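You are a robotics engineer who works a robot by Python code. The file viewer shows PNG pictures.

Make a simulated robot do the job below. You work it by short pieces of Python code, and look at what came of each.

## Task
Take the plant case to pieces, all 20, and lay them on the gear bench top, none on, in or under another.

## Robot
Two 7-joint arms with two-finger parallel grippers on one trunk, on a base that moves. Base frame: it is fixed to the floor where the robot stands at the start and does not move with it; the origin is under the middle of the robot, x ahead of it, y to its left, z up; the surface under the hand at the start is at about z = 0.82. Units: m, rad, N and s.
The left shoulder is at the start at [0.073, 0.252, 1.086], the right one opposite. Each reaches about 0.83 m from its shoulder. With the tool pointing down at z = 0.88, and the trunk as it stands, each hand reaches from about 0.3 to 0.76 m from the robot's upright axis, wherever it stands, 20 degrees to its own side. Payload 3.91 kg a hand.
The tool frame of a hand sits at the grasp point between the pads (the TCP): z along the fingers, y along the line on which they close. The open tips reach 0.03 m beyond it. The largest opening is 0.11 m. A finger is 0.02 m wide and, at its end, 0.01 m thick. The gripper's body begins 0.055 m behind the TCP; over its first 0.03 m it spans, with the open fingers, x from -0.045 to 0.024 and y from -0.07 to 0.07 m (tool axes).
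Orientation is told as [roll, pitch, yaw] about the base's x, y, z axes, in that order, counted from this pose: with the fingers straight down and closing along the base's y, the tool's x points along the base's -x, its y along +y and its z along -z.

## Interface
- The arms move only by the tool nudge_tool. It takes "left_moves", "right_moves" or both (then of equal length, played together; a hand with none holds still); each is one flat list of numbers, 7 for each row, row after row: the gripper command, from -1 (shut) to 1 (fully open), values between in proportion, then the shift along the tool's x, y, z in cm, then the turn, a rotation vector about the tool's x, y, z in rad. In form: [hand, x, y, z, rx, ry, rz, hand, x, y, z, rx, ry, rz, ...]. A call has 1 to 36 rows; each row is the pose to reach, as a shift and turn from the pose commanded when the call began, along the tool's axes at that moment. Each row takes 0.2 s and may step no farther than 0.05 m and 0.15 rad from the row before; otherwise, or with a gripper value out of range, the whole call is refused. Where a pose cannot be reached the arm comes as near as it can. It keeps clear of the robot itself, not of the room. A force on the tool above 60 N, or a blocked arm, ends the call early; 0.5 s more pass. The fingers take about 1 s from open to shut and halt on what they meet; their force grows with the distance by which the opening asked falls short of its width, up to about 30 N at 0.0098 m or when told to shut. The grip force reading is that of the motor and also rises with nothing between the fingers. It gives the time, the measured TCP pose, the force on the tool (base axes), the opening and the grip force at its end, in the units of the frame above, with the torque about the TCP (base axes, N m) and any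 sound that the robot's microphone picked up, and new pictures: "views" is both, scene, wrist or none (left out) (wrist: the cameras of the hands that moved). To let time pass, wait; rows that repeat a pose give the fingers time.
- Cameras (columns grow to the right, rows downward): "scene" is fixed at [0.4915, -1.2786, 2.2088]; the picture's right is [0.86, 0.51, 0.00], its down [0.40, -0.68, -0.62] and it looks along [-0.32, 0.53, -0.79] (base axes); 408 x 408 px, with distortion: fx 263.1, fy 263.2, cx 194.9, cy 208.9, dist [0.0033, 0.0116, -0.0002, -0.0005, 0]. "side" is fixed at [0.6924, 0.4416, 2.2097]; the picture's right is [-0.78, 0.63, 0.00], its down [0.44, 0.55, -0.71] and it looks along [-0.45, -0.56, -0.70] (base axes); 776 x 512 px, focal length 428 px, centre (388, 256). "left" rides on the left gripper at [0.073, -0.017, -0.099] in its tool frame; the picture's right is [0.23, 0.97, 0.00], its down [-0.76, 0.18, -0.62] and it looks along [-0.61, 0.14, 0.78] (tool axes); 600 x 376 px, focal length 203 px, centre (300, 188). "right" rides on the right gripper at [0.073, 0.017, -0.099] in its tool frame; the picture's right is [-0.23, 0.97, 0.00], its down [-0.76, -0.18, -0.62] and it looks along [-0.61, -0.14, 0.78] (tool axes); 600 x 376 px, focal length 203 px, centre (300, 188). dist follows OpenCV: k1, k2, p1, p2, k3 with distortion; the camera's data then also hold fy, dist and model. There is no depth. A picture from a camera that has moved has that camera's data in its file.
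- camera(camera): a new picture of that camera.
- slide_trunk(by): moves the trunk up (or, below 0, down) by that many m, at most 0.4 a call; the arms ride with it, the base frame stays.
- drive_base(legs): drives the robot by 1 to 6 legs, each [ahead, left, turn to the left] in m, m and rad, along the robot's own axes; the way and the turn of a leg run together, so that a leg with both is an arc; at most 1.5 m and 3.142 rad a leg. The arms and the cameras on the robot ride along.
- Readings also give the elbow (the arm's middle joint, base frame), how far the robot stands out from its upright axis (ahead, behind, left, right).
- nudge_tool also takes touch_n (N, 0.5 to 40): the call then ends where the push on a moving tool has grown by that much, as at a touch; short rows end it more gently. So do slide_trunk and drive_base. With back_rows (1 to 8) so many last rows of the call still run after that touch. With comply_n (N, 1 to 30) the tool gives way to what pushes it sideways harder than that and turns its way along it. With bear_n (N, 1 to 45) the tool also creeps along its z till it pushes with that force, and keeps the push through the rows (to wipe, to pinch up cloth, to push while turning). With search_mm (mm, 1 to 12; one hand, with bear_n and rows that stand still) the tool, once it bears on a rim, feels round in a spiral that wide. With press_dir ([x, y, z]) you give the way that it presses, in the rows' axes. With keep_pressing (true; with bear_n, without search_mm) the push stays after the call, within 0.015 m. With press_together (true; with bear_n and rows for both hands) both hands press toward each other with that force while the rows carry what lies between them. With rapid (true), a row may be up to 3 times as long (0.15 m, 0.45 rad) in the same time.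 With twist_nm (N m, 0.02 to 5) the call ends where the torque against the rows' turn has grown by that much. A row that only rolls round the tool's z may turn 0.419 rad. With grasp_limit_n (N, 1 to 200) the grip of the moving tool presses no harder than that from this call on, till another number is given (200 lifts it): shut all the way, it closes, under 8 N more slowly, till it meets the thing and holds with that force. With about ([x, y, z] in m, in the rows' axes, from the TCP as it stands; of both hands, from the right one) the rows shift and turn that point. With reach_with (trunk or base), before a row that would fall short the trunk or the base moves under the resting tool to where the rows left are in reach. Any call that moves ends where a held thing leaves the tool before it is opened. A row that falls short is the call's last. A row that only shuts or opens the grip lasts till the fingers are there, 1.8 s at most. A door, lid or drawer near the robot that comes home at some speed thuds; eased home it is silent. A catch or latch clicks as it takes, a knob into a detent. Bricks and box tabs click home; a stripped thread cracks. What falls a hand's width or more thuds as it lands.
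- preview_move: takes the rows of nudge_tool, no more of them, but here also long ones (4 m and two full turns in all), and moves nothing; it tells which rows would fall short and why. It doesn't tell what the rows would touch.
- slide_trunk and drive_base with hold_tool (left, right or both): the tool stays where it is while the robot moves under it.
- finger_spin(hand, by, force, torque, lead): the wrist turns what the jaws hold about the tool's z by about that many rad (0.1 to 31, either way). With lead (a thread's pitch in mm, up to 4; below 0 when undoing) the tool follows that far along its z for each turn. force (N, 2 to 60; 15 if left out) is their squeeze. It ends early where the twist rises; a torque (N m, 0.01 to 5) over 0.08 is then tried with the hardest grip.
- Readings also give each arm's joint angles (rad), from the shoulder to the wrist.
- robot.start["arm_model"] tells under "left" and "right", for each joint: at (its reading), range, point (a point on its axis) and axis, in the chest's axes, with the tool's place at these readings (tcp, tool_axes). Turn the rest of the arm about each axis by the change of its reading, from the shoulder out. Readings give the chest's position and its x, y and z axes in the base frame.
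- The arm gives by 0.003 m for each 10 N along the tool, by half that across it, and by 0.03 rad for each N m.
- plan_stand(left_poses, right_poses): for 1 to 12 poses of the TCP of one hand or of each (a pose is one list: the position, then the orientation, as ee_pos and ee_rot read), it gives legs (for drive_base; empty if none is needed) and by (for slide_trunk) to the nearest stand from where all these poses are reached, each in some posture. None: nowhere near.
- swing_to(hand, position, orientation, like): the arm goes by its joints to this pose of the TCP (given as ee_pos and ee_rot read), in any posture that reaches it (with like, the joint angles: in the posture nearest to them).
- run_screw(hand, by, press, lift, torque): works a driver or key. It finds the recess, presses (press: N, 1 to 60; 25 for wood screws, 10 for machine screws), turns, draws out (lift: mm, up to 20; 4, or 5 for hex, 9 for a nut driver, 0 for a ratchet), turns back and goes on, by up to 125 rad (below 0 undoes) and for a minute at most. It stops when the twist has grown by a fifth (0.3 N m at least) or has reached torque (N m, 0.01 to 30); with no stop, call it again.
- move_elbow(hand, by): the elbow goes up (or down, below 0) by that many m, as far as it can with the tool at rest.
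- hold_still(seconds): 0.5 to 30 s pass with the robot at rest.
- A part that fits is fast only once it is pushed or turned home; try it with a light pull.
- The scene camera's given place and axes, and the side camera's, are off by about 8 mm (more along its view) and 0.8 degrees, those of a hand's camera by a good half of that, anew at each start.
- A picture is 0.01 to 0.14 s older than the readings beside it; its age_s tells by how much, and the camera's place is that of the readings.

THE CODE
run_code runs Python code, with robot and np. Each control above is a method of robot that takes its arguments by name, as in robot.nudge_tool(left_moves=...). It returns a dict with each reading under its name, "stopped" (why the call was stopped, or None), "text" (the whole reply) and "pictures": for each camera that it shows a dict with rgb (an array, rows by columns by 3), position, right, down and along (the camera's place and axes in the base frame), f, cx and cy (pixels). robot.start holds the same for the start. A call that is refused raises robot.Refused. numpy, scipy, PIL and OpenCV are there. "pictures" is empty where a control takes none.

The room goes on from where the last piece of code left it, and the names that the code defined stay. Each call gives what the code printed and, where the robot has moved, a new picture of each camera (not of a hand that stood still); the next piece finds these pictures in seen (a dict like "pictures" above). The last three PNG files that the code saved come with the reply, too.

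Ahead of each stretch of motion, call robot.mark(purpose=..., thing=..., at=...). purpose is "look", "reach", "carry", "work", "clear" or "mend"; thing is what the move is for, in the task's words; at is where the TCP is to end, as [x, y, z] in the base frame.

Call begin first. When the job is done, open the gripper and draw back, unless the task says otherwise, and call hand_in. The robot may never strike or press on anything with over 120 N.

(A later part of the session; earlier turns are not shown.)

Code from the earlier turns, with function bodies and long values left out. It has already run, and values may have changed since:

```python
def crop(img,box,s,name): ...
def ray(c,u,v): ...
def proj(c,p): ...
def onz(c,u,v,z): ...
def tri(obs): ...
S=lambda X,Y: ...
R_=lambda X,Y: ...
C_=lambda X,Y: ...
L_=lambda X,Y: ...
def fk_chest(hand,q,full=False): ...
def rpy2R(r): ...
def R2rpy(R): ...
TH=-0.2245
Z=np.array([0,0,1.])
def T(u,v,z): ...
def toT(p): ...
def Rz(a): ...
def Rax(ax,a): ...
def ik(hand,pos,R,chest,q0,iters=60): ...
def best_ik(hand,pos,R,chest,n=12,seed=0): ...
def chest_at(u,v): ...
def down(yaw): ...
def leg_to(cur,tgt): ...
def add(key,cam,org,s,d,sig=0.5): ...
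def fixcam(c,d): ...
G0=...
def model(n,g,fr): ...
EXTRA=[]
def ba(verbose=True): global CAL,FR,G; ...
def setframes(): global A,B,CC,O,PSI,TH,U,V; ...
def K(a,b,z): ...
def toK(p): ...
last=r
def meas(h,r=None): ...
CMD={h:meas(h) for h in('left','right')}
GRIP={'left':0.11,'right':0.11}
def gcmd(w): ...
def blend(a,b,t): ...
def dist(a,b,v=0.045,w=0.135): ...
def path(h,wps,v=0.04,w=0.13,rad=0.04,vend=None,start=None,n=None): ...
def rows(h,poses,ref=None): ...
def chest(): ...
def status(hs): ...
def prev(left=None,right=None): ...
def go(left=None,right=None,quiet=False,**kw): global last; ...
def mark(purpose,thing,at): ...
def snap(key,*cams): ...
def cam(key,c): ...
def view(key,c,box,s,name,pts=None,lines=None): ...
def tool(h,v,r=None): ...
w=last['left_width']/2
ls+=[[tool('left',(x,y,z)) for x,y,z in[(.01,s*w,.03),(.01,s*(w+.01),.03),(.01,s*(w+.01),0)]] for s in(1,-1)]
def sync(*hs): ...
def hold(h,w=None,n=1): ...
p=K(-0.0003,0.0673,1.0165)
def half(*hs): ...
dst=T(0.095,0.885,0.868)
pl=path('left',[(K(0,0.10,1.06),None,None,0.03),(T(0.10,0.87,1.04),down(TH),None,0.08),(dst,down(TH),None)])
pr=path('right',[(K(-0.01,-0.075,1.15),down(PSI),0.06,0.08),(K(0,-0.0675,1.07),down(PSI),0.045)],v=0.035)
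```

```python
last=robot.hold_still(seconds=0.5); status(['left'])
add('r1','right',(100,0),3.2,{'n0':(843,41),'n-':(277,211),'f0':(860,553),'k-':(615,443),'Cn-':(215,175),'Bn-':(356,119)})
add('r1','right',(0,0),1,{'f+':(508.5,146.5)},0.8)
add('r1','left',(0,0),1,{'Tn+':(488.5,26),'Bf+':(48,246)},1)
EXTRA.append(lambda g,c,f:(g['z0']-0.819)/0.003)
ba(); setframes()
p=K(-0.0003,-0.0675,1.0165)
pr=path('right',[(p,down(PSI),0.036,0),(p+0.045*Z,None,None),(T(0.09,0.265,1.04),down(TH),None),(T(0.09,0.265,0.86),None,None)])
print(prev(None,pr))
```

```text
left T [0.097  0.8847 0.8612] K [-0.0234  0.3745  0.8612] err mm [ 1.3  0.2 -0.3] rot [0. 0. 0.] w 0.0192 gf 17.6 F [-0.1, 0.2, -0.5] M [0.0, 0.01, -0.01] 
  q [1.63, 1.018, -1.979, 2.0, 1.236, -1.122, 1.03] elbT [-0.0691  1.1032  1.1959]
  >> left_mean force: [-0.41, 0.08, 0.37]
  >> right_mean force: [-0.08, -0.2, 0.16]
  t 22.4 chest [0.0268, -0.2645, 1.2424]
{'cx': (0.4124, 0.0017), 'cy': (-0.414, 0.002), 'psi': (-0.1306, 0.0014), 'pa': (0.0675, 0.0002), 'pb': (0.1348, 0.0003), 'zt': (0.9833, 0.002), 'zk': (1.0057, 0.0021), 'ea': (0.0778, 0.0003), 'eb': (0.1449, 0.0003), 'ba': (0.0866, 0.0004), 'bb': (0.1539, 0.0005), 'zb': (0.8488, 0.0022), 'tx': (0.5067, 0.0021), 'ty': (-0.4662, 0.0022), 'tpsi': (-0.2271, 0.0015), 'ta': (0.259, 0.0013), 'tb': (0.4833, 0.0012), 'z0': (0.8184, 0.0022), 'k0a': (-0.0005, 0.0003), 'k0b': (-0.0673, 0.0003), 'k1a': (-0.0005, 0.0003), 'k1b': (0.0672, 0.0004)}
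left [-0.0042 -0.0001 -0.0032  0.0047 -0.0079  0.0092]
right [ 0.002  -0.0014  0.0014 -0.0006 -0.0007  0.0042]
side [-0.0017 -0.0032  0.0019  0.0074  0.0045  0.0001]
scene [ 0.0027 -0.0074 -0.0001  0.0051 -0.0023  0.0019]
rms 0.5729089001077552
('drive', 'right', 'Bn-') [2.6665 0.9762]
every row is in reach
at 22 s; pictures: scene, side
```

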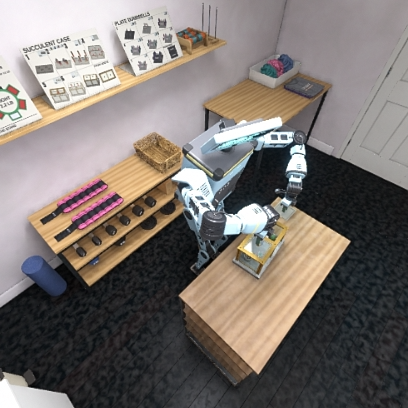

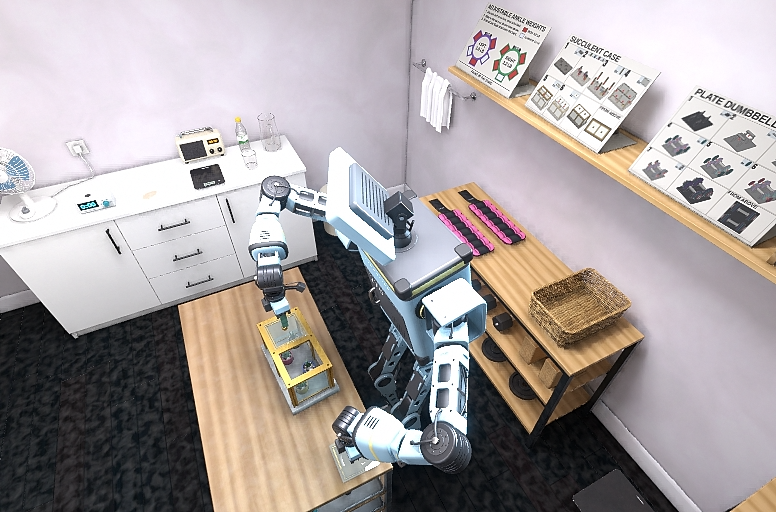

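```python
p0=CMD['left'][0]
mark('clear','left lid of the plant case',T(0.11,0.87,1.04))
go(left=hold('left',0.042)+path('left',[(p0+0.05*Z,None,0.042),(T(0.11,0.87,1.04),None,0.042)],start=(p0,CMD['left'][1],0.042)),quiet=True)
half('right')
p=K(0.001,-0.0673,1.0175)
mark('reach','right lid of the plant case',p)
go(right=path('right',[(p,down(PSI),0.036)],v=0.025)+[(p,down(PSI),0.0)],grasp_limit_n=20)
zg=meas('right')[0][2]
assert 0.015<last['right_width']<0.024
dst=T(0.09,0.262,zg-(1.0185-0.8615)+0.009)
mark('carry','right lid of the plant case',dst-0.009*Z)
pr=path('right',[(p+0.05*Z,None,None,0.025,0.02),(T(0.10,0.27,1.05),down(TH),None,0.05),(dst,None,None)])
ok=go(right=pr)
if ok: go(right=path('right',[(dst-0.018*Z,None,None)],v=0.004),touch_n=3)
```

```text
right T [0.1619 0.4472 1.0172] K [ 0.0002 -0.066   1.0172] err mm [-0.7  1.4 -0.3] rot [ 0.001 -0.003 -0.002] w 0.019 gf 17.5 F [-0.3, 0.1, -0.5] M [0.0, -0.01, 0.01] 
  q [-1.018, 2.56, 1.07, 1.972, 1.716, -1.18, 1.251] elbT [0.0677 0.1777 1.3196]
  >> right joints allow a turn about the tool's z of: [1.745, -4.189]
  t 27.1 chest [0.0269, -0.2644, 1.2424]
right T [0.0892 0.2634 0.867 ] K [-0.09  -0.242  0.867] err mm [-0.5  1.5 -2.2] rot [-0.001  0.004  0.004] w 0.019 gf 16.7 F [-0.1, 0.3, -1.5] M [0.0, -0.02, -0.01] 
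  q [-0.986, 2.234, 0.44, 2.126, 1.279, -0.75, 1.262] elbT [0.0025 0.0799 1.2903]
  >> right joints allow a turn about the tool's z of: [1.745, -4.363]
  t 30.2 chest [0.0268, -0.2645, 1.2423]
right T [0.0889 0.2618 0.8602] K [-0.0904 -0.2435  0.8602] err mm [0. 0. 0.] rot [0. 0. 0.] w 0.019 gf 17.9 F [-1.1, 0.4, 0.2] M [0.02, -0.07, 0.02] 
  q [-1.012, 2.241, 0.443, 2.11, 1.265, -0.738, 1.272] elbT [0.0062 0.0778 1.2825]
  >> right joints allow a turn about the tool's z of: [1.745, -4.538]
  >> stopped in row 5 (right hand): the force on the tool changed by as much as was asked; the commanded pose now lies on the row's line, as far along as the tool got
  t 31.7 chest [0.0269, -0.2644, 1.2423]
at 32 s; pictures: scene, right, left, side
```

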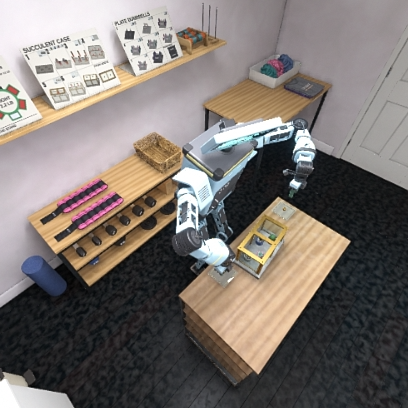

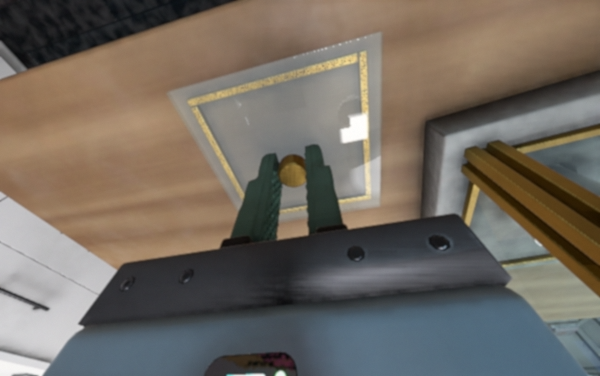

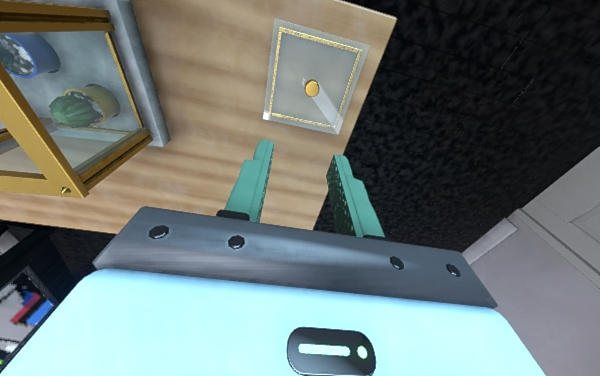

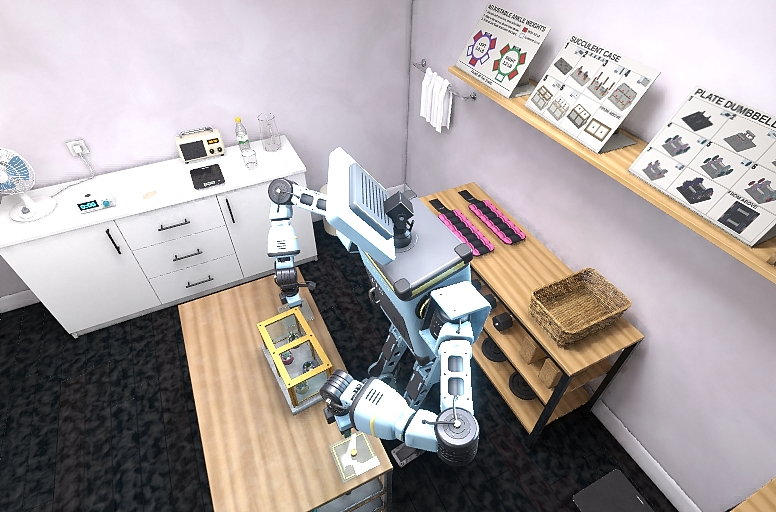

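```python
snap('r2','right','left')
c=cam('r1','right')
for X,Y in[(897,92),(896,508),(1262,433),(896,518)]: print(toK(onz(c,100+X/3.2,Y/3.2,G['zt'])))
view('r2','right',(400,60,600,300),5,'a.png',[K(-.0675,-.135,G['zb']),model('Bn-',G,{})])
view('r2','left',(0,0,200,220),5,'b.png',[K(.0675,.135,G['zb']),model('Bf+',G,{}),model('f+',G,{})])
def tiltR(yaw_dir,theta,side):
    """tool z along yaw_dir, theta below the level; closing axis in the upright plane; side=+1: camera to the left"""
    d=np.array([np.cos(yaw_dir),np.sin(yaw_dir),0]); z=d*np.cos(theta)-Z*np.sin(theta); x=side*np.cross(Z,d)
    return np.array([x,np.cross(z,x),z]).T
up=(CMD['right'][0]+0.2*Z,None,0.04)
for nm,wps in {'frame':[up,(K(0,0,1.05),down(PSI),None),(K(0,0,1.0),None,None),(T(.175,.095,1.05),down(TH-1.57),None),(T(.175,.095,.85),None,None)],
 'frame+':[up,(K(0,0,1.05),down(PSI),None),(K(0,0,1.0),None,None),(T(.175,.095,1.05),down(TH+1.57),None),(T(.175,.095,.85),None,None)],
 'pane':[up,(K(.0675,-.0675,1.12),tiltR(PSI,1.57,-1),None),(T(.39,.095,.9),tiltR(TH,.6,-1),None),(T(.35,.095,.85),tiltR(TH,.8,-1),None)]}.items():
    print(nm,prev(None,path('right',wps)))
```

```text
[-0.0562  0.0112  0.9833]
[0.0524 0.0117 0.9833]
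[0.0513 0.1175 0.9833]
[0.0562 0.0118 0.9833]
frame right hand would fall short: row 11, 12, 13 (row 11: joint 1, 2 at its end (1 is at the shoulder); short by 0.006 m and 0.0 rad; another posture of the arm reaches the last pose; with reach_with the robot looks for a place from which the rows are in reach)
frame+ right hand would fall short: row 12, 13 (row 12: joint 1, 2 at its end (1 is at the shoulder); short by 0.038 m and 0.017 rad; another posture of the arm reaches the last pose; with reach_with the robot looks for a place from which the rows are in reach)
pane right hand would fall short: row 31, 32 (row 31: joint 1, 2 at its end (1 is at the shoulder); short by 0.024 m and 0.07 rad; another posture of the arm reaches the last pose; with reach_with the robot looks for a place from which the rows are in reach)
at 32 s; pictures: scene, side, a.png, b.png
```

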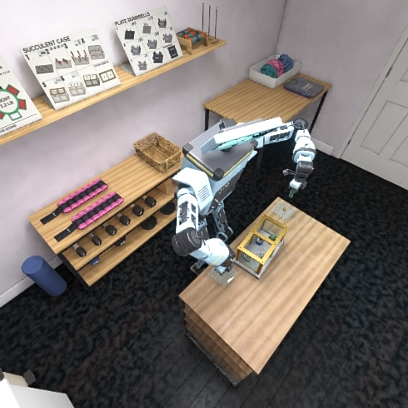

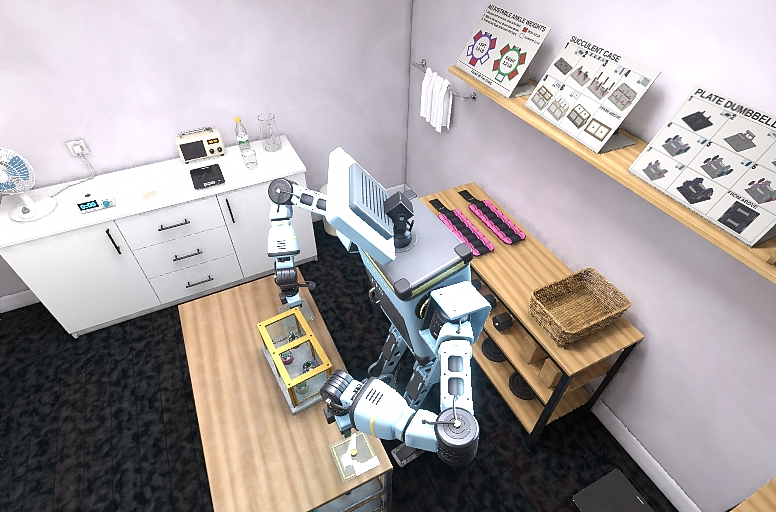

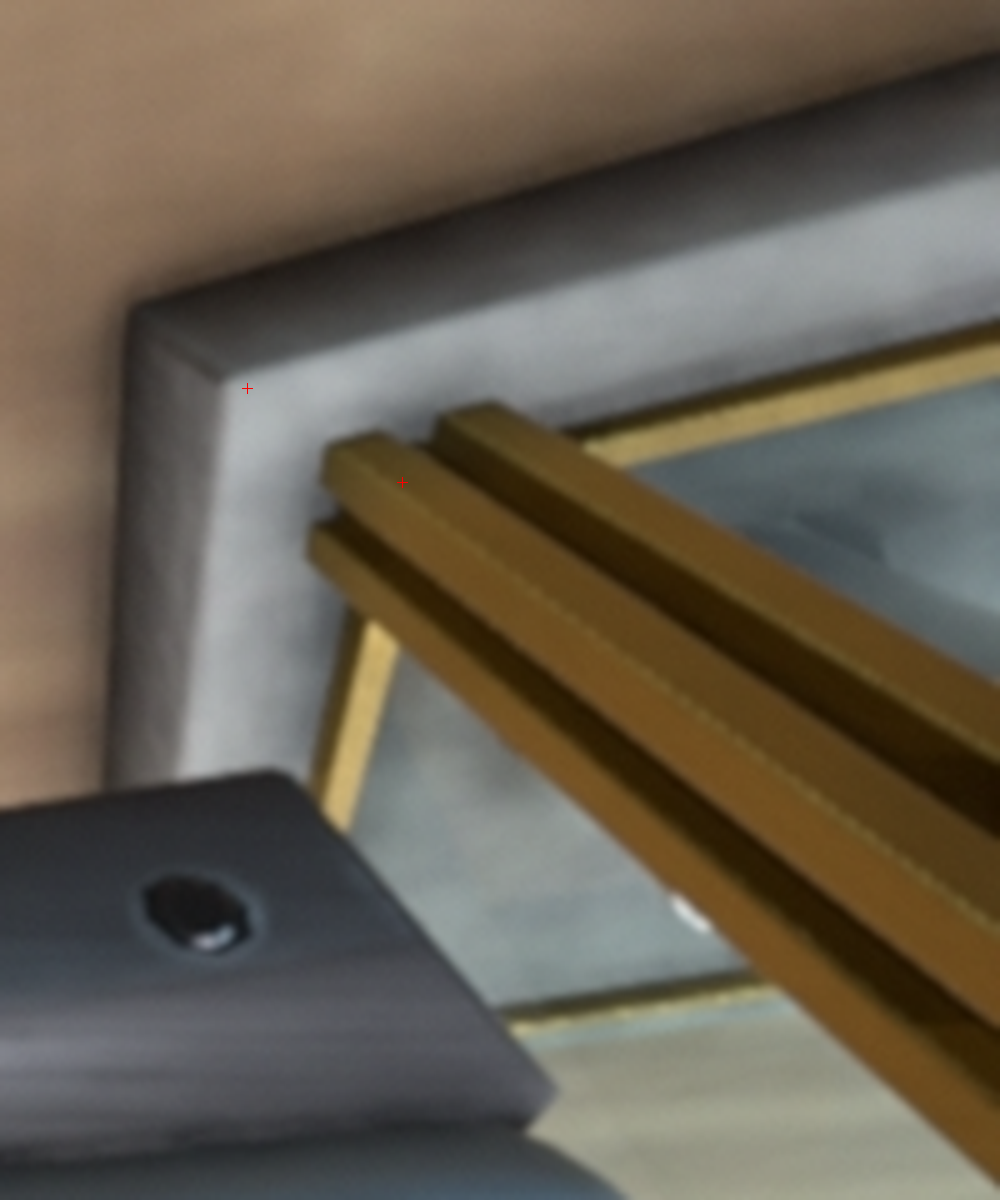

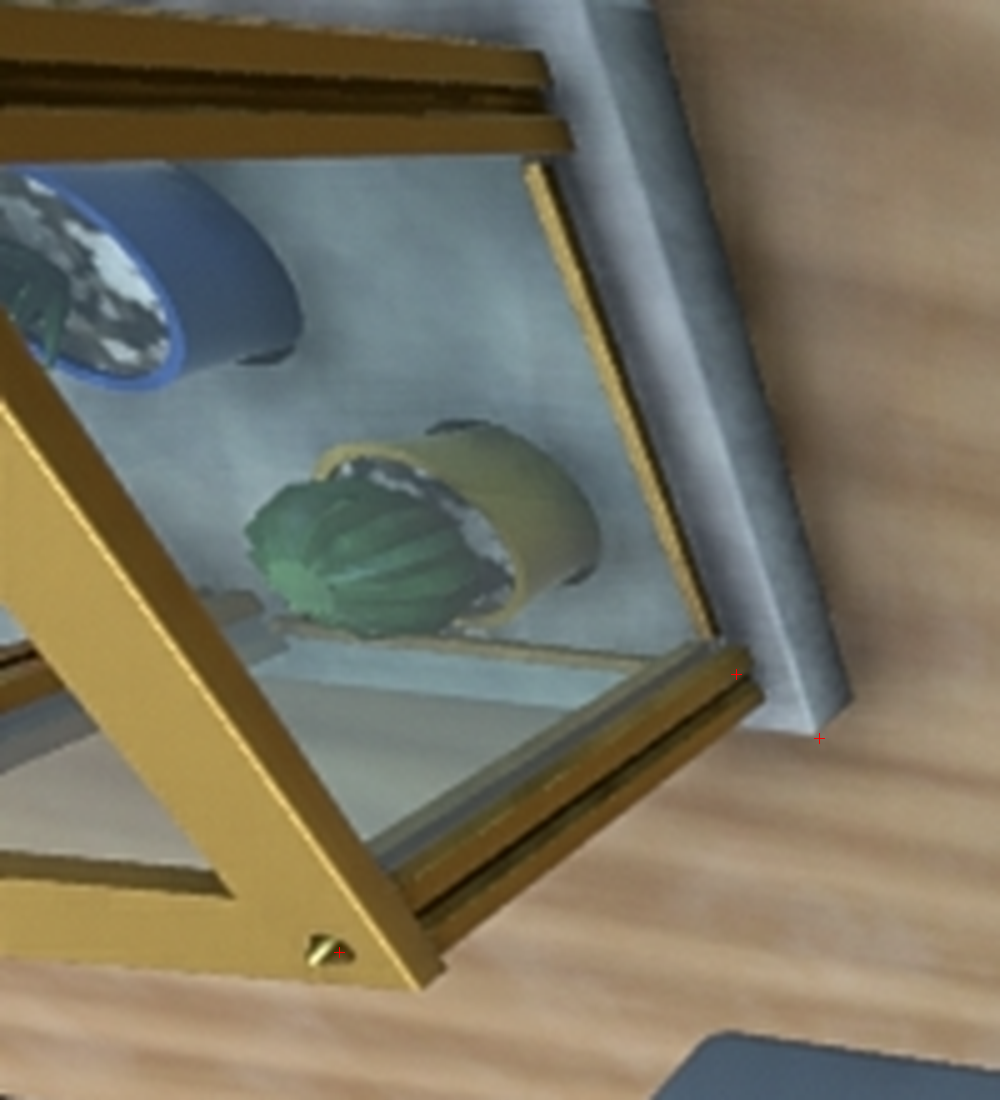

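```python
p0=CMD['right'][0]; dst=T(0.09,0.25,1.12)
mark('clear','right lid of the plant case',dst)
go(right=hold('right',0.042)+path('right',[(p0+0.06*Z,None,0.042),(dst,None,0.046)],start=(p0,CMD['right'][1],0.042)))
def fkw(h,q):
    cp,C=chest(); p,R,pts,axs=fk_chest(h,q,True); return C@p+cp,C@R,pts@C.T+cp
q0=np.array(last['right_joint angles'])
for like in ([1.9,0.4,-1.6,1.8,1.6,-1.45,1.4],[1.5,0.4,-1.2,1.8,1.4,-1.7,1.4]):
    q1,e,el=ik('right',K(0,0,1.11),down(PSI),chest(),like); print(q1,e,toT(el))
    for t in np.linspace(0,1,7):
        p,R,pts=fkw('right',q0+(q1-q0)*t); print('  ',toT(p),R[:,2],toT(pts[3]))
```

```text
right T [0.0897 0.2491 1.1203] K [-0.0908 -0.2562  1.1203] err mm [-0.5 -0.8  0.3] rot [ 0.     0.001 -0.001] w 0.0458 gf 0.2 F [-0.5, 0.7, -0.7] M [0.01, 0.01, 0.01] 
  q [-0.176, 2.023, 0.469, 2.264, 1.915, -1.337, 0.894] elbT [-0.1208  0.0322  1.3711]
  >> right joints allow a turn about the tool's z of: [2.443, -3.84]
  t 34.6 chest [0.0269, -0.2644, 1.2424]
[ 1.9627  0.477  -1.5825  1.8775  1.7338 -1.5884  1.3571] 9.500865796491393e-06 [0.0901 0.2114 1.2897]
   [0.0893 0.2498 1.1203] [-0.0032 -0.0023 -1.    ] [-0.12    0.0328  1.3728]
   [0.0919 0.2043 1.1095] [ 0.0818  0.1593 -0.9838] [-0.1715 -0.0023  1.3047]
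   [0.105  0.2195 1.0808] [ 0.1292  0.3544 -0.9261] [-0.1674 -0.0081  1.221 ]
   [0.1305 0.2879 1.0645] [ 0.0946  0.5015 -0.8599] [-0.1104  0.0159  1.1598]
   [0.1493 0.3819 1.0725] [-0.0063  0.5172 -0.8558] [-0.0252  0.0654  1.1496]
   [0.152  0.4661 1.0915] [-0.0732  0.3469 -0.935 ] [0.0522 0.1334 1.198 ]
   [0.1554 0.5129 1.11  ] [ 0. -0. -1.] [0.0901 0.2114 1.2897]
[ 1.6332  0.4213 -1.1915  1.8775  1.5208 -1.912   1.3757] 2.233675858743076e-05 [0.097  0.2273 1.1986]
   [0.0893 0.2498 1.1203] [-0.0032 -0.0023 -1.    ] [-0.12    0.0328  1.3728]
   [0.0908 0.1977 1.109 ] [ 0.0584  0.1137 -0.9918] [-0.1683 -0.0024  1.3017]
   [0.0991 0.1999 1.0767] [ 0.0839  0.2686 -0.9595] [-0.1685 -0.0079  1.215 ]
   [0.1223 0.2537 1.0514] [ 0.0529  0.3949 -0.9171] [-0.1205  0.017   1.1434]
   [0.1474 0.3404 1.0518] [-0.0242  0.4178 -0.9081] [-0.0416  0.069   1.1124]
   [0.1589 0.4342 1.0758] [-0.0742  0.2854 -0.9555] [0.0404 0.1418 1.1331]
   [0.1554 0.5129 1.11  ] [ 0.0001  0.     -1.    ] [0.097  0.2273 1.1986]
at 35 s; pictures: scene, right, side
```

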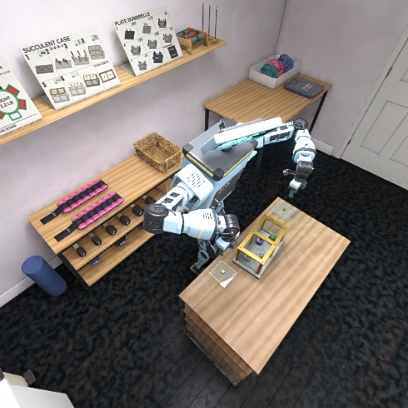

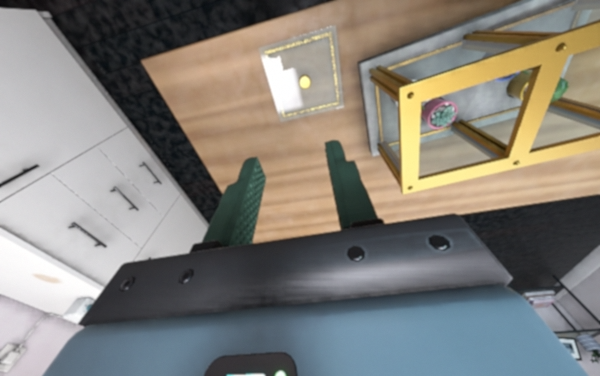

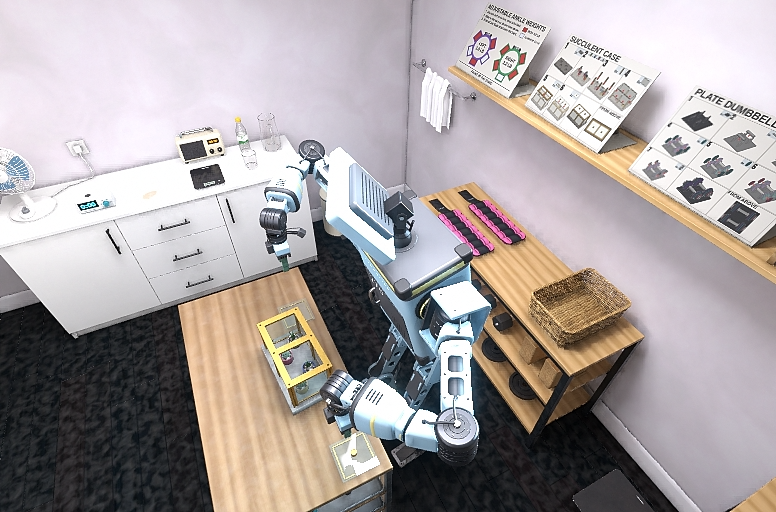

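```python
snap('r3','right')
p=K(0,0,1.105)
mark('reach','top frame of the plant case',K(0,0,1.0))
last=robot.swing_to(hand='right',position=[float(x) for x in p],orientation=[0,0,float(PSI)],like=[1.96,0.477,-1.58,1.88,1.73,-1.59,1.357])
CMD['right']=(p,down(PSI)); status(['right'])
snap('r4','right')
view('r4','right',(100,0,500,220),3.2,'a.png',[model(n,G,{}) for n in('f0','f+','f-','n0','n+','n-')]+[K(0,0,G['zt'])])
```

```text
right T [0.1564 0.5132 1.1048] K [0.001  0.0002 1.1048] err mm [ 1.1  0.  -0.2] rot [ 0.002  0.002 -0.002] w 0.0458 gf 0.1 F [0.0, -0.9, -0.2] M [0.01, -0.01, -0.02] 
  q [1.909, 0.478, -1.536, 1.881, 1.696, -1.621, 1.368] elbT [0.0948 0.2128 1.2733]
  t 39.7 chest [0.0268, -0.2645, 1.2424]
at 40 s; pictures: scene, right, side, a.png
```

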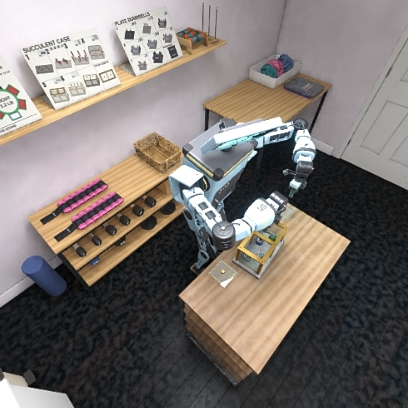

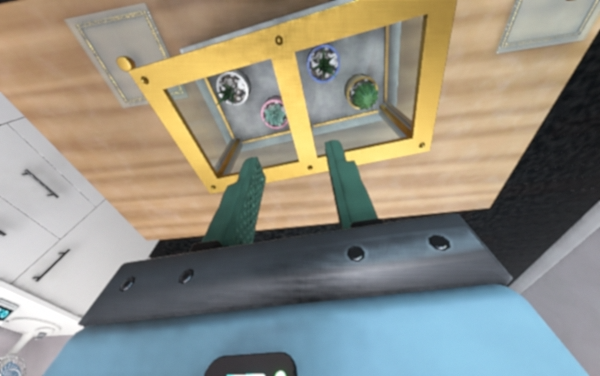

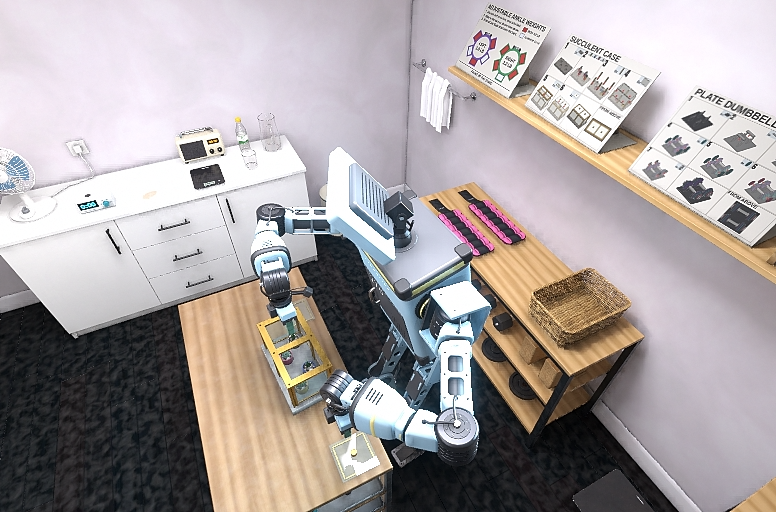

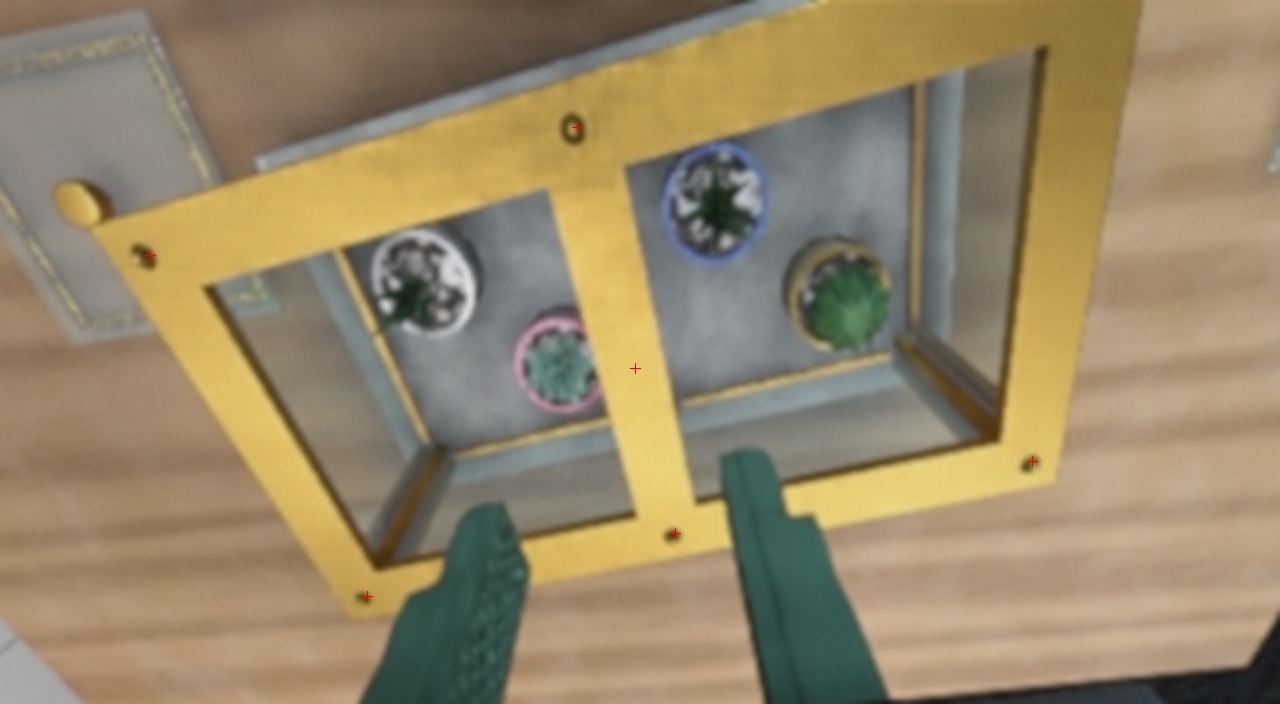

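```python
add('r4','right',(100,0),3.2,{'n0':(572,128),'n-':(146,256),'f0':(672,535),'f-':(364,597),'f+':(1030,464),'Cf+':(1055,482),'Cf-':(351,620),'Bn-':(254,160)})
add('r2','right',(400,60),5,{'Bn-':(222,381)},1)
add('r2','left',(0,0),5,{'Bf+':(817,735),'Cf+':(424,991),'f+':(330,950)},1)
ba(); setframes()
p=K(0,0,G['zt']-0.011+0.029)
mark('reach','top frame of the plant case',p)
go(right=path('right',[(p,down(PSI),0.042)],v=0.03)+[(p,down(PSI),0.0)],grasp_limit_n=200)
assert 0.018<last['right_width']<0.028
mark('work','top frame of the plant case',p+0.025*Z)
go(right=path('right',[(p+0.025*Z,None,None)],v=0.004),touch_n=12)
snap('r5','right','left')
view('r5','left',(0,0,260,220),4,'a.png')
```

```text
{'cx': (0.4105, 0.0018), 'cy': (-0.4142, 0.0018), 'psi': (-0.1316, 0.0012), 'pa': (0.0675, 0.0002), 'pb': (0.1346, 0.0002), 'zt': (0.9837, 0.0021), 'zk': (1.0059, 0.0021), 'ea': (0.0778, 0.0002), 'eb': (0.1447, 0.0003), 'ba': (0.0866, 0.0004), 'bb': (0.1543, 0.0005), 'zb': (0.8481, 0.0022), 'tx': (0.5047, 0.0022), 'ty': (-0.4661, 0.002), 'tpsi': (-0.2276, 0.0015), 'ta': (0.259, 0.0012), 'tb': (0.4831, 0.0012), 'z0': (0.8185, 0.0022), 'k0a': (-0.0006, 0.0003), 'k0b': (-0.067, 0.0004), 'k1a': (-0.0005, 0.0003), 'k1b': (0.0672, 0.0004)}
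left [-0.0042 -0.0014 -0.0044  0.005  -0.0081  0.0094]
right [ 0.0017 -0.003   0.0005 -0.0005 -0.001   0.0047]
side [-0.0017 -0.005   0.0024  0.0069  0.0056  0.0002]
scene [ 0.0022 -0.0085  0.0003  0.0051 -0.003   0.0028]
rms 0.7420675433896354
('r1', 'right', 'Cn-') [-2.0658 -0.2935]
('r1', 'left', 'Bf+') [ 2.1921 -1.5962]
('r4', 'right', 'Cf-') [ 3.4439 -0.7756]
('r4', 'right', 'Bn-') [ 2.4371 -0.5114]
('r2', 'right', 'Bn-') [2.8085 1.1474]
right T [0.1564 0.5137 1.0029] K [0.001  0.0012 1.0029] err mm [1.2 1.1 1.2] rot [0.004 0.001 0.001] w 0.0218 gf 29.9 F [2.7, 5.3, -0.9] M [0.09, 0.12, -0.01] 
  q [1.747, 0.476, -1.66, 1.89, 1.501, -1.477, 1.375] elbT [0.0971 0.2104 1.2225]
  >> right joints allow a turn about the tool's z of: [1.571, -4.363]
  t 41.8 chest [0.0278, -0.2628, 1.243]
right T [0.1557 0.5133 1.026 ] K [0.0004 0.0008 1.026 ] err mm [ 0.5  0.8 -0.7] rot [-0.001 -0.001 -0.   ] w 0.0218 gf 30.2 F [-0.1, -1.1, -3.6] M [0.01, 0.03, 0.0] 
  q [1.782, 0.478, -1.628, 1.902, 1.539, -1.517, 1.382] elbT [0.0975 0.2102 1.2321]
  >> right joints allow a turn about the tool's z of: [1.571, -4.363]
  t 43.8 chest [0.0263, -0.2648, 1.2435]
at 44 s; pictures: scene, right, side, a.png
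```

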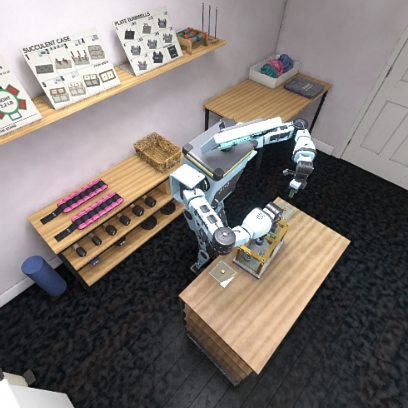

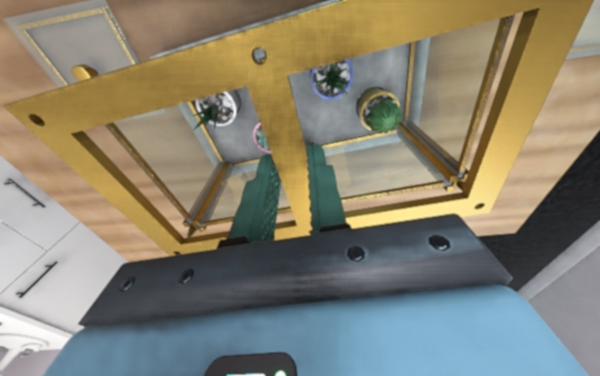

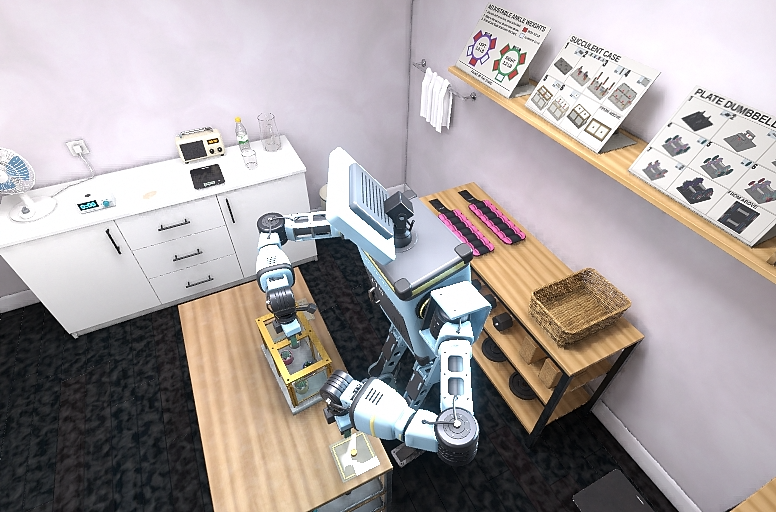

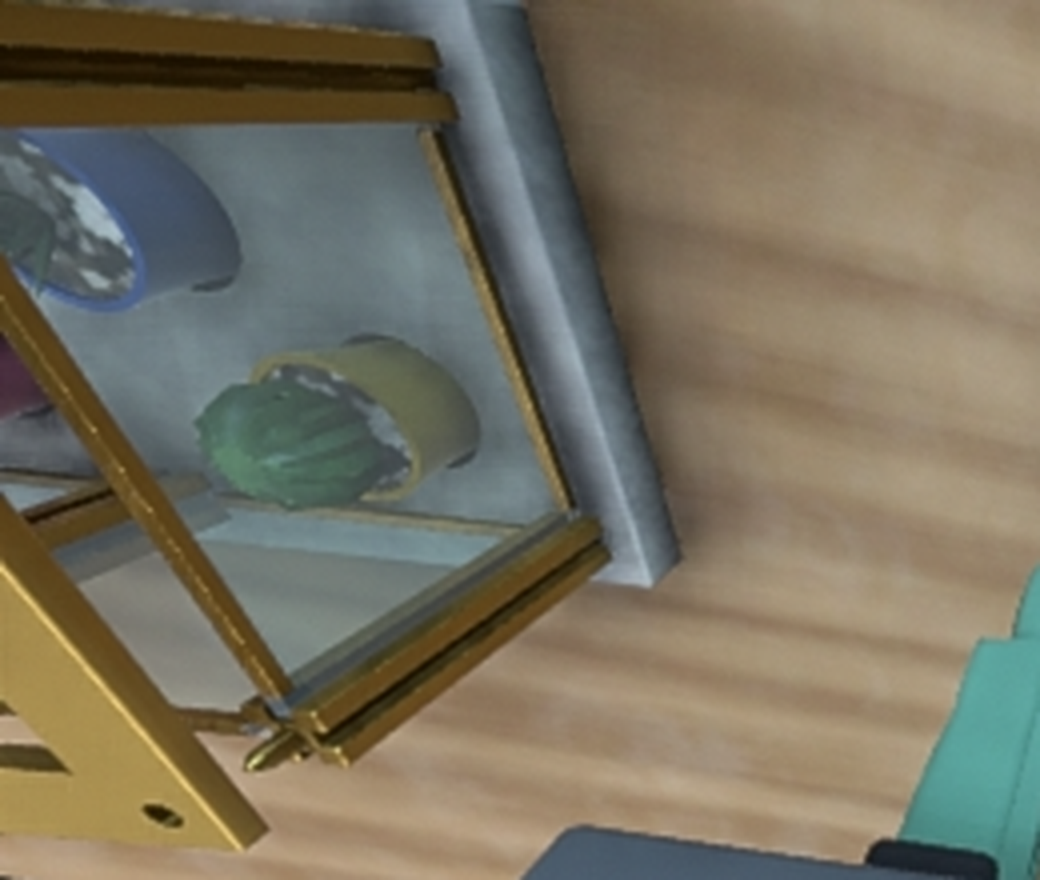

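```python
half('right')
dst=T(0.175,0.098,0.860); Rf=down(TH+np.pi/2)
pr=path('right',[(K(0,-0.04,1.06),None,None,0.03),(T(0.175,0.12,1.04),down(TH+np.pi/2-0.15),None,0.07),(T(0.175,0.098,0.92),Rf,None),(dst,Rf,None)],v=0.038)
print(len(pr),prev(None,pr))
mark('carry','top frame of the plant case',dst-0.011*Z)
ok=go(right=pr)
if ok: go(right=path('right',[(dst-0.02*Z,None,None)],v=0.004),touch_n=4)
snap('r6','right')
```

```text
18 every row is in reach
right T [0.1735 0.0986 0.8593] K [-0.0217 -0.4136  0.8593] err mm [-1.4  0.9 -0.7] rot [0.002 0.001 0.002] w 0.0218 gf 30.0 F [0.8, -0.6, -4.1] M [-0.01, 0.0, 0.02] 
  q [1.489, 1.281, -1.766, 1.6, 1.461, -1.089, -1.164] elbT [-0.0865  0.0167  1.1968]
  >> right joints allow a turn about the tool's z of: [4.189, -1.745]
  t 47.8 chest [0.0265, -0.2651, 1.2431]
right T [0.1743 0.0971 0.8503] K [-0.021  -0.4152  0.8503] err mm [0. 0. 0.] rot [0. 0. 0.] w 0.0218 gf 29.7 F [-0.9, 0.5, -2.9] M [-0.02, -0.01, 0.0] 
  q [1.466, 1.264, -1.766, 1.574, 1.461, -1.068, -1.171] elbT [-0.0823  0.0207  1.194 ]
  >> right joints allow a turn about the tool's z of: [4.189, -1.745]
  >> stopped in row 6 (right hand): the force on the tool changed by as much as was asked; the commanded pose now lies on the row's line, as far along as the tool got
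  t 49.5 chest [0.0263, -0.2649, 1.2431]
at 50 s; pictures: scene, right, side
```

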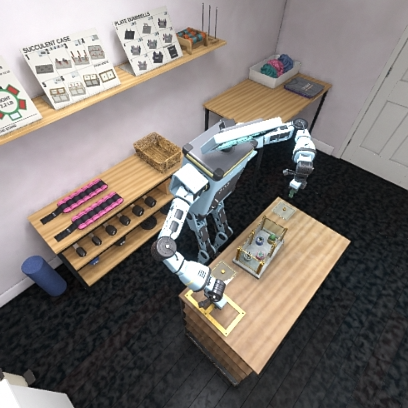

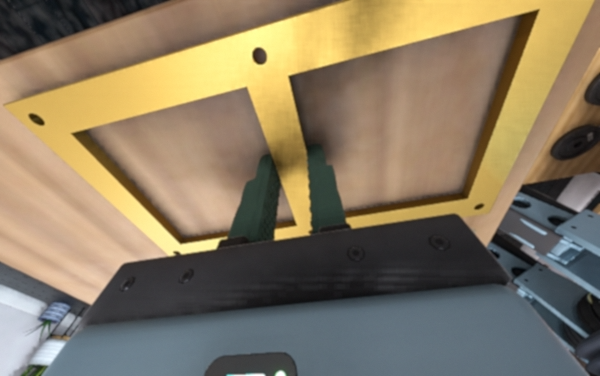

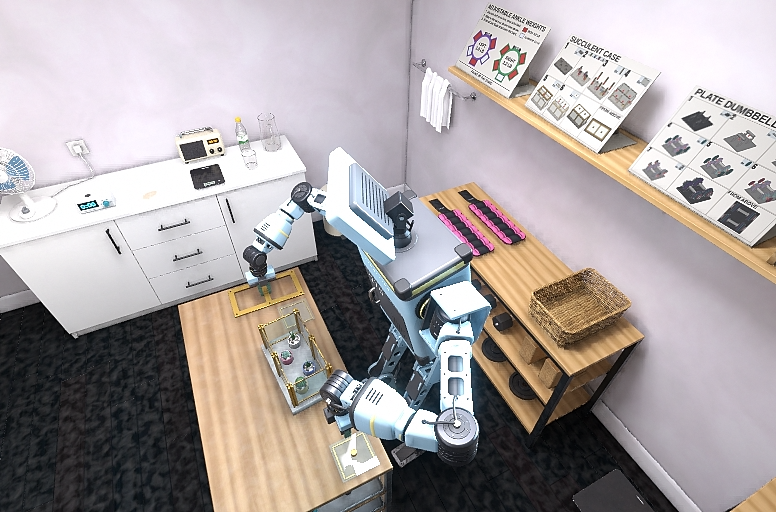

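```python
p0=CMD['right'][0]
mark('clear','top frame of the plant case',p0+0.05*Z)
go(right=[(p0,CMD['right'][1],0.042)],quiet=True)
Rp=down(PSI+np.pi/2); p=K(0.0675,-0.0675,1.045)
pr=path('right',[(p0+0.09*Z,None,None,0.05),(T(0.2,0.3,1.09),Rp,0.036,0.08),(p+0.025*Z,Rp,0.032,0.02),(p,Rp,0.032)])
print(len(pr),prev(None,pr))
mark('reach','far right glass pane',K(0.0675,-0.0675,0.983))
go(right=pr)
snap('r7','right')
pins=[model(n,G,{}) for n in('f0','f+','f-','n0','n+','n-')]
view('r7','right',(130,0,600,260),2.7,'a.png',pins+[model(n,G,{}) for n in('Bf-','Bf+','Bn-','Bn+')])
```

```text
15 every row is in reach
right T [0.23   0.4537 1.0434] K [ 0.0686 -0.0656  1.0434] err mm [ 1.3  1.8 -1.6] rot [-0.003 -0.005  0.001] w 0.0318 gf 0.0 F [-0.1, 0.5, 0.6] M [0.01, 0.03, -0.01] 
  q [1.798, 0.576, -1.585, 1.703, 1.566, -1.557, -0.485] elbT [0.0849 0.1825 1.2367]
  >> right joints allow a turn about the tool's z of: [3.491, -2.443]
  t 53.5 chest [0.0287, -0.2653, 1.2423]
at 54 s; pictures: scene, right, side, a.png
```

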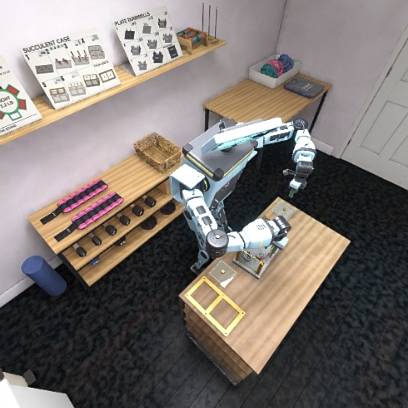

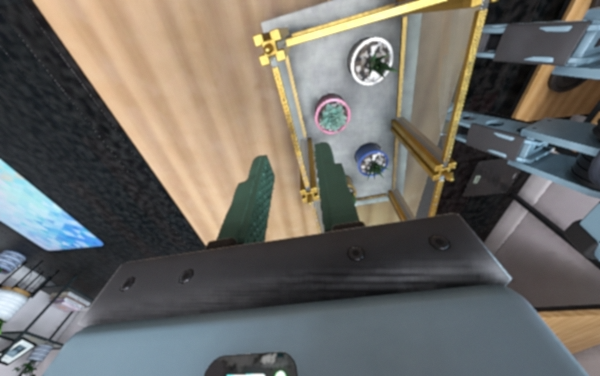

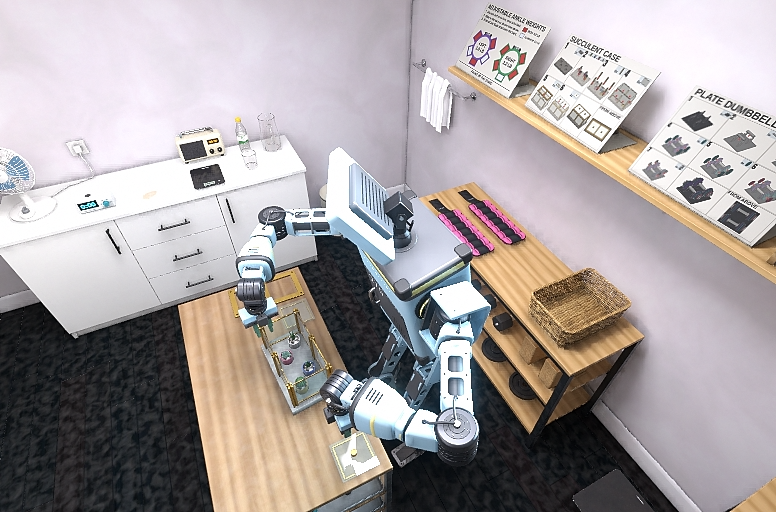

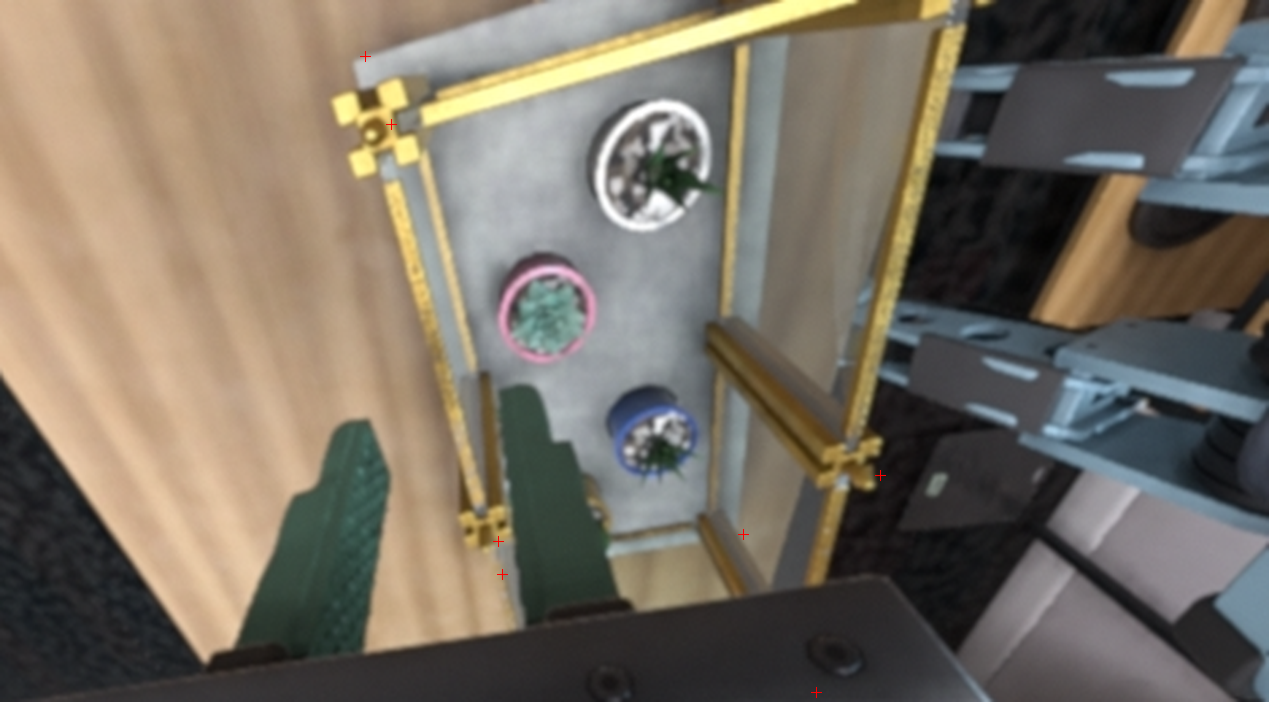

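```python
view('r7','right',(240,10,310,80),12,'a.png')
view('r7','right',(280,165,470,225),7,'b.png')
```

```text
at 54 s; pictures: a.png, b.png
```

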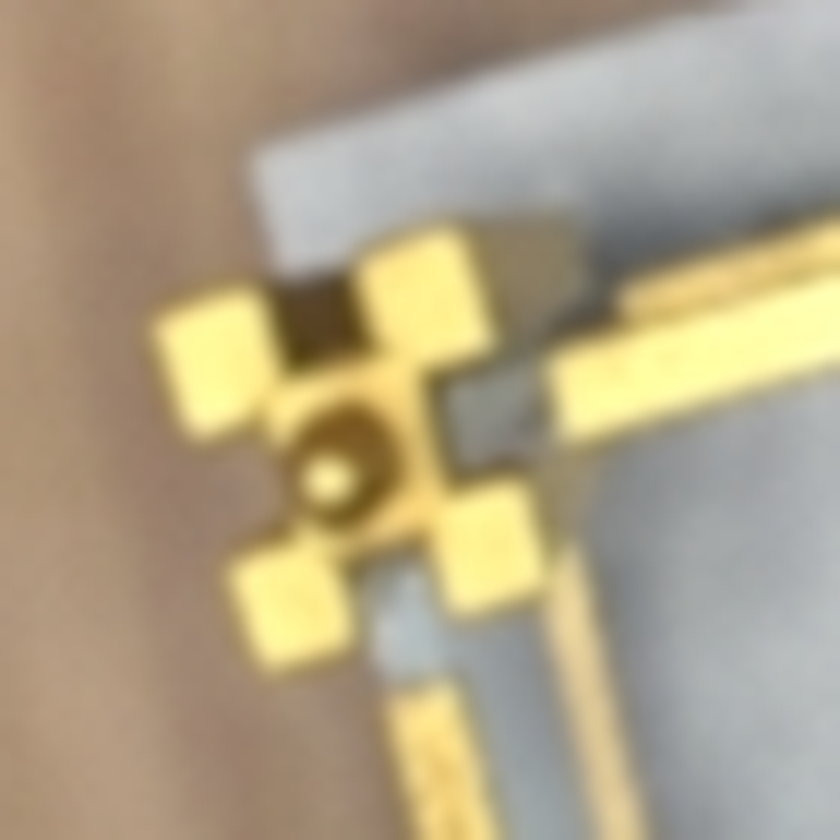

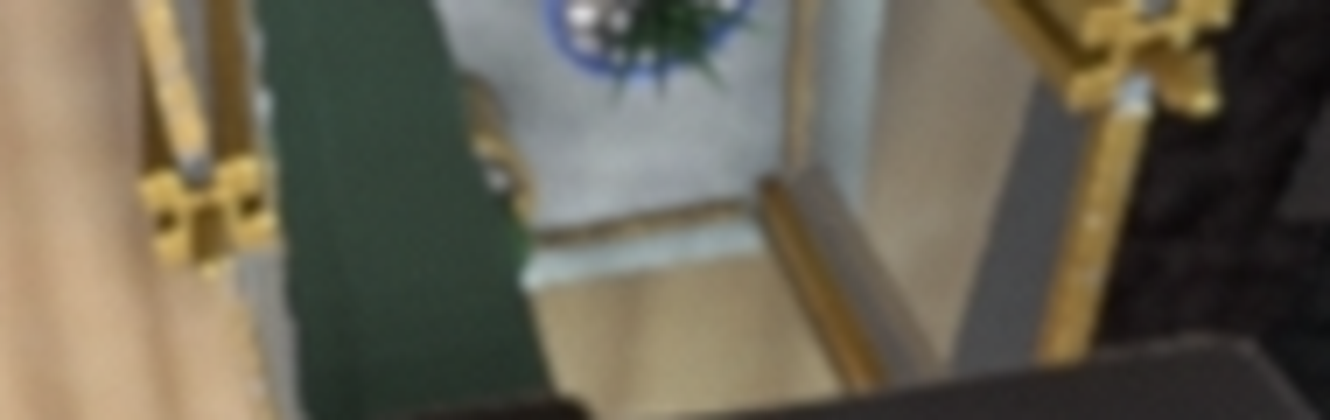

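```python
_model0=model
def model(n,g,fr):
    if n[0]=='P':
        sa={'n':-1,'f':1}; sb={'-':-1,'0':0,'+':1}
        return np.array([g['cx'],g['cy'],0])+Rz(g['psi'])@np.array([sa[n[1]]*g['pa'],sb[n[2]]*g['pb'],g['zp']])
    return _model0(n,g,fr)
G0['zp']=0.976
add('r7','right',(240,10),12,{'Pf-':(360,455),'Bf-':(245,155)})
add('r7','right',(280,165),7,{'Pf0':(207,212),'Pn0':(1146,47)})
add('r5','left',(0,0),4,{'Pf+':(297,736)},1)
EXTRA.append(lambda g,c,f:(g['z0']-0.820)/0.001)
ba(); setframes()
c=cam('r7','right')
for X,Y in[(148,322),(458,222),(555,588),(265,678),(385,690),(455,678)]: print(toK(onz(c,240+X/12,10+Y/12,G['zp'])))
ls=[[K(.0675,-.135,G['zp']),K(.0675,0,G['zp'])],[K(.0675,-.135,G['zb']),K(.0675,0,G['zb'])],[K(-.0675,-.135,G['zp']),K(-.0675,0.135,G['zp'])],[K(-.0675,-.135,G['zp']),K(.0675,-.135,G['zp'])]]
w=last['right_width']/2
ls+=[[tool('right',(x,y,z)) for x,y,z in[(.01,s*w,-.03),(.01,s*w,.03),(-.01,s*w,.03),(-.01,s*w,-.03)]] for s in(1,-1)]
view('r7','right',(220,0,520,230),4,'a.png',[model(n,G,{}) for n in('Pf-','Pf0','Pn0','Bf-')],ls)
```

```text
{'cx': (0.413, 0.0003), 'cy': (-0.4117, 0.0002), 'psi': (-0.131, 0.0011), 'pa': (0.0674, 0.0002), 'pb': (0.1346, 0.0002), 'zt': (0.9845, 0.0015), 'zk': (1.0067, 0.0015), 'ea': (0.0779, 0.0002), 'eb': (0.1448, 0.0003), 'ba': (0.0867, 0.0003), 'bb': (0.1543, 0.0004), 'zb': (0.849, 0.0016), 'tx': (0.5073, 0.0012), 'ty': (-0.4638, 0.0009), 'tpsi': (-0.2273, 0.0014), 'ta': (0.2589, 0.0012), 'tb': (0.4829, 0.0011), 'z0': (0.8196, 0.001), 'k0a': (-0.0005, 0.0003), 'k0b': (-0.067, 0.0003), 'k1a': (-0.0005, 0.0003), 'k1b': (0.0673, 0.0003), 'zp': (0.9744, 0.0016)}
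left [-0.0019  0.0012 -0.0034  0.005  -0.0078  0.0086]
right [ 0.0048 -0.0014  0.0005 -0.0013 -0.0007  0.0039]
side [-0.0011 -0.0034  0.0005  0.0066  0.0047  0.0002]
scene [ 0.0037 -0.0091  0.0005  0.0052 -0.0018  0.0018]
rms 0.7724385143874182
('r1', 'left', 'Bf+') [ 2.1215 -1.8095]
('r4', 'right', 'Cf-') [ 3.6377 -0.9911]
('r4', 'right', 'Bn-') [ 2.497  -0.9591]
('r2', 'right', 'Bn-') [3.0085 0.8184]
[ 0.0765 -0.1431  0.9744]
[ 0.0587 -0.1433  0.9744]
[ 0.0582 -0.126   0.9744]
[ 0.0761 -0.1256  0.9744]
[ 0.0694 -0.1234  0.9744]
[ 0.0651 -0.123   0.9744]
at 54 s; pictures: a.png
```

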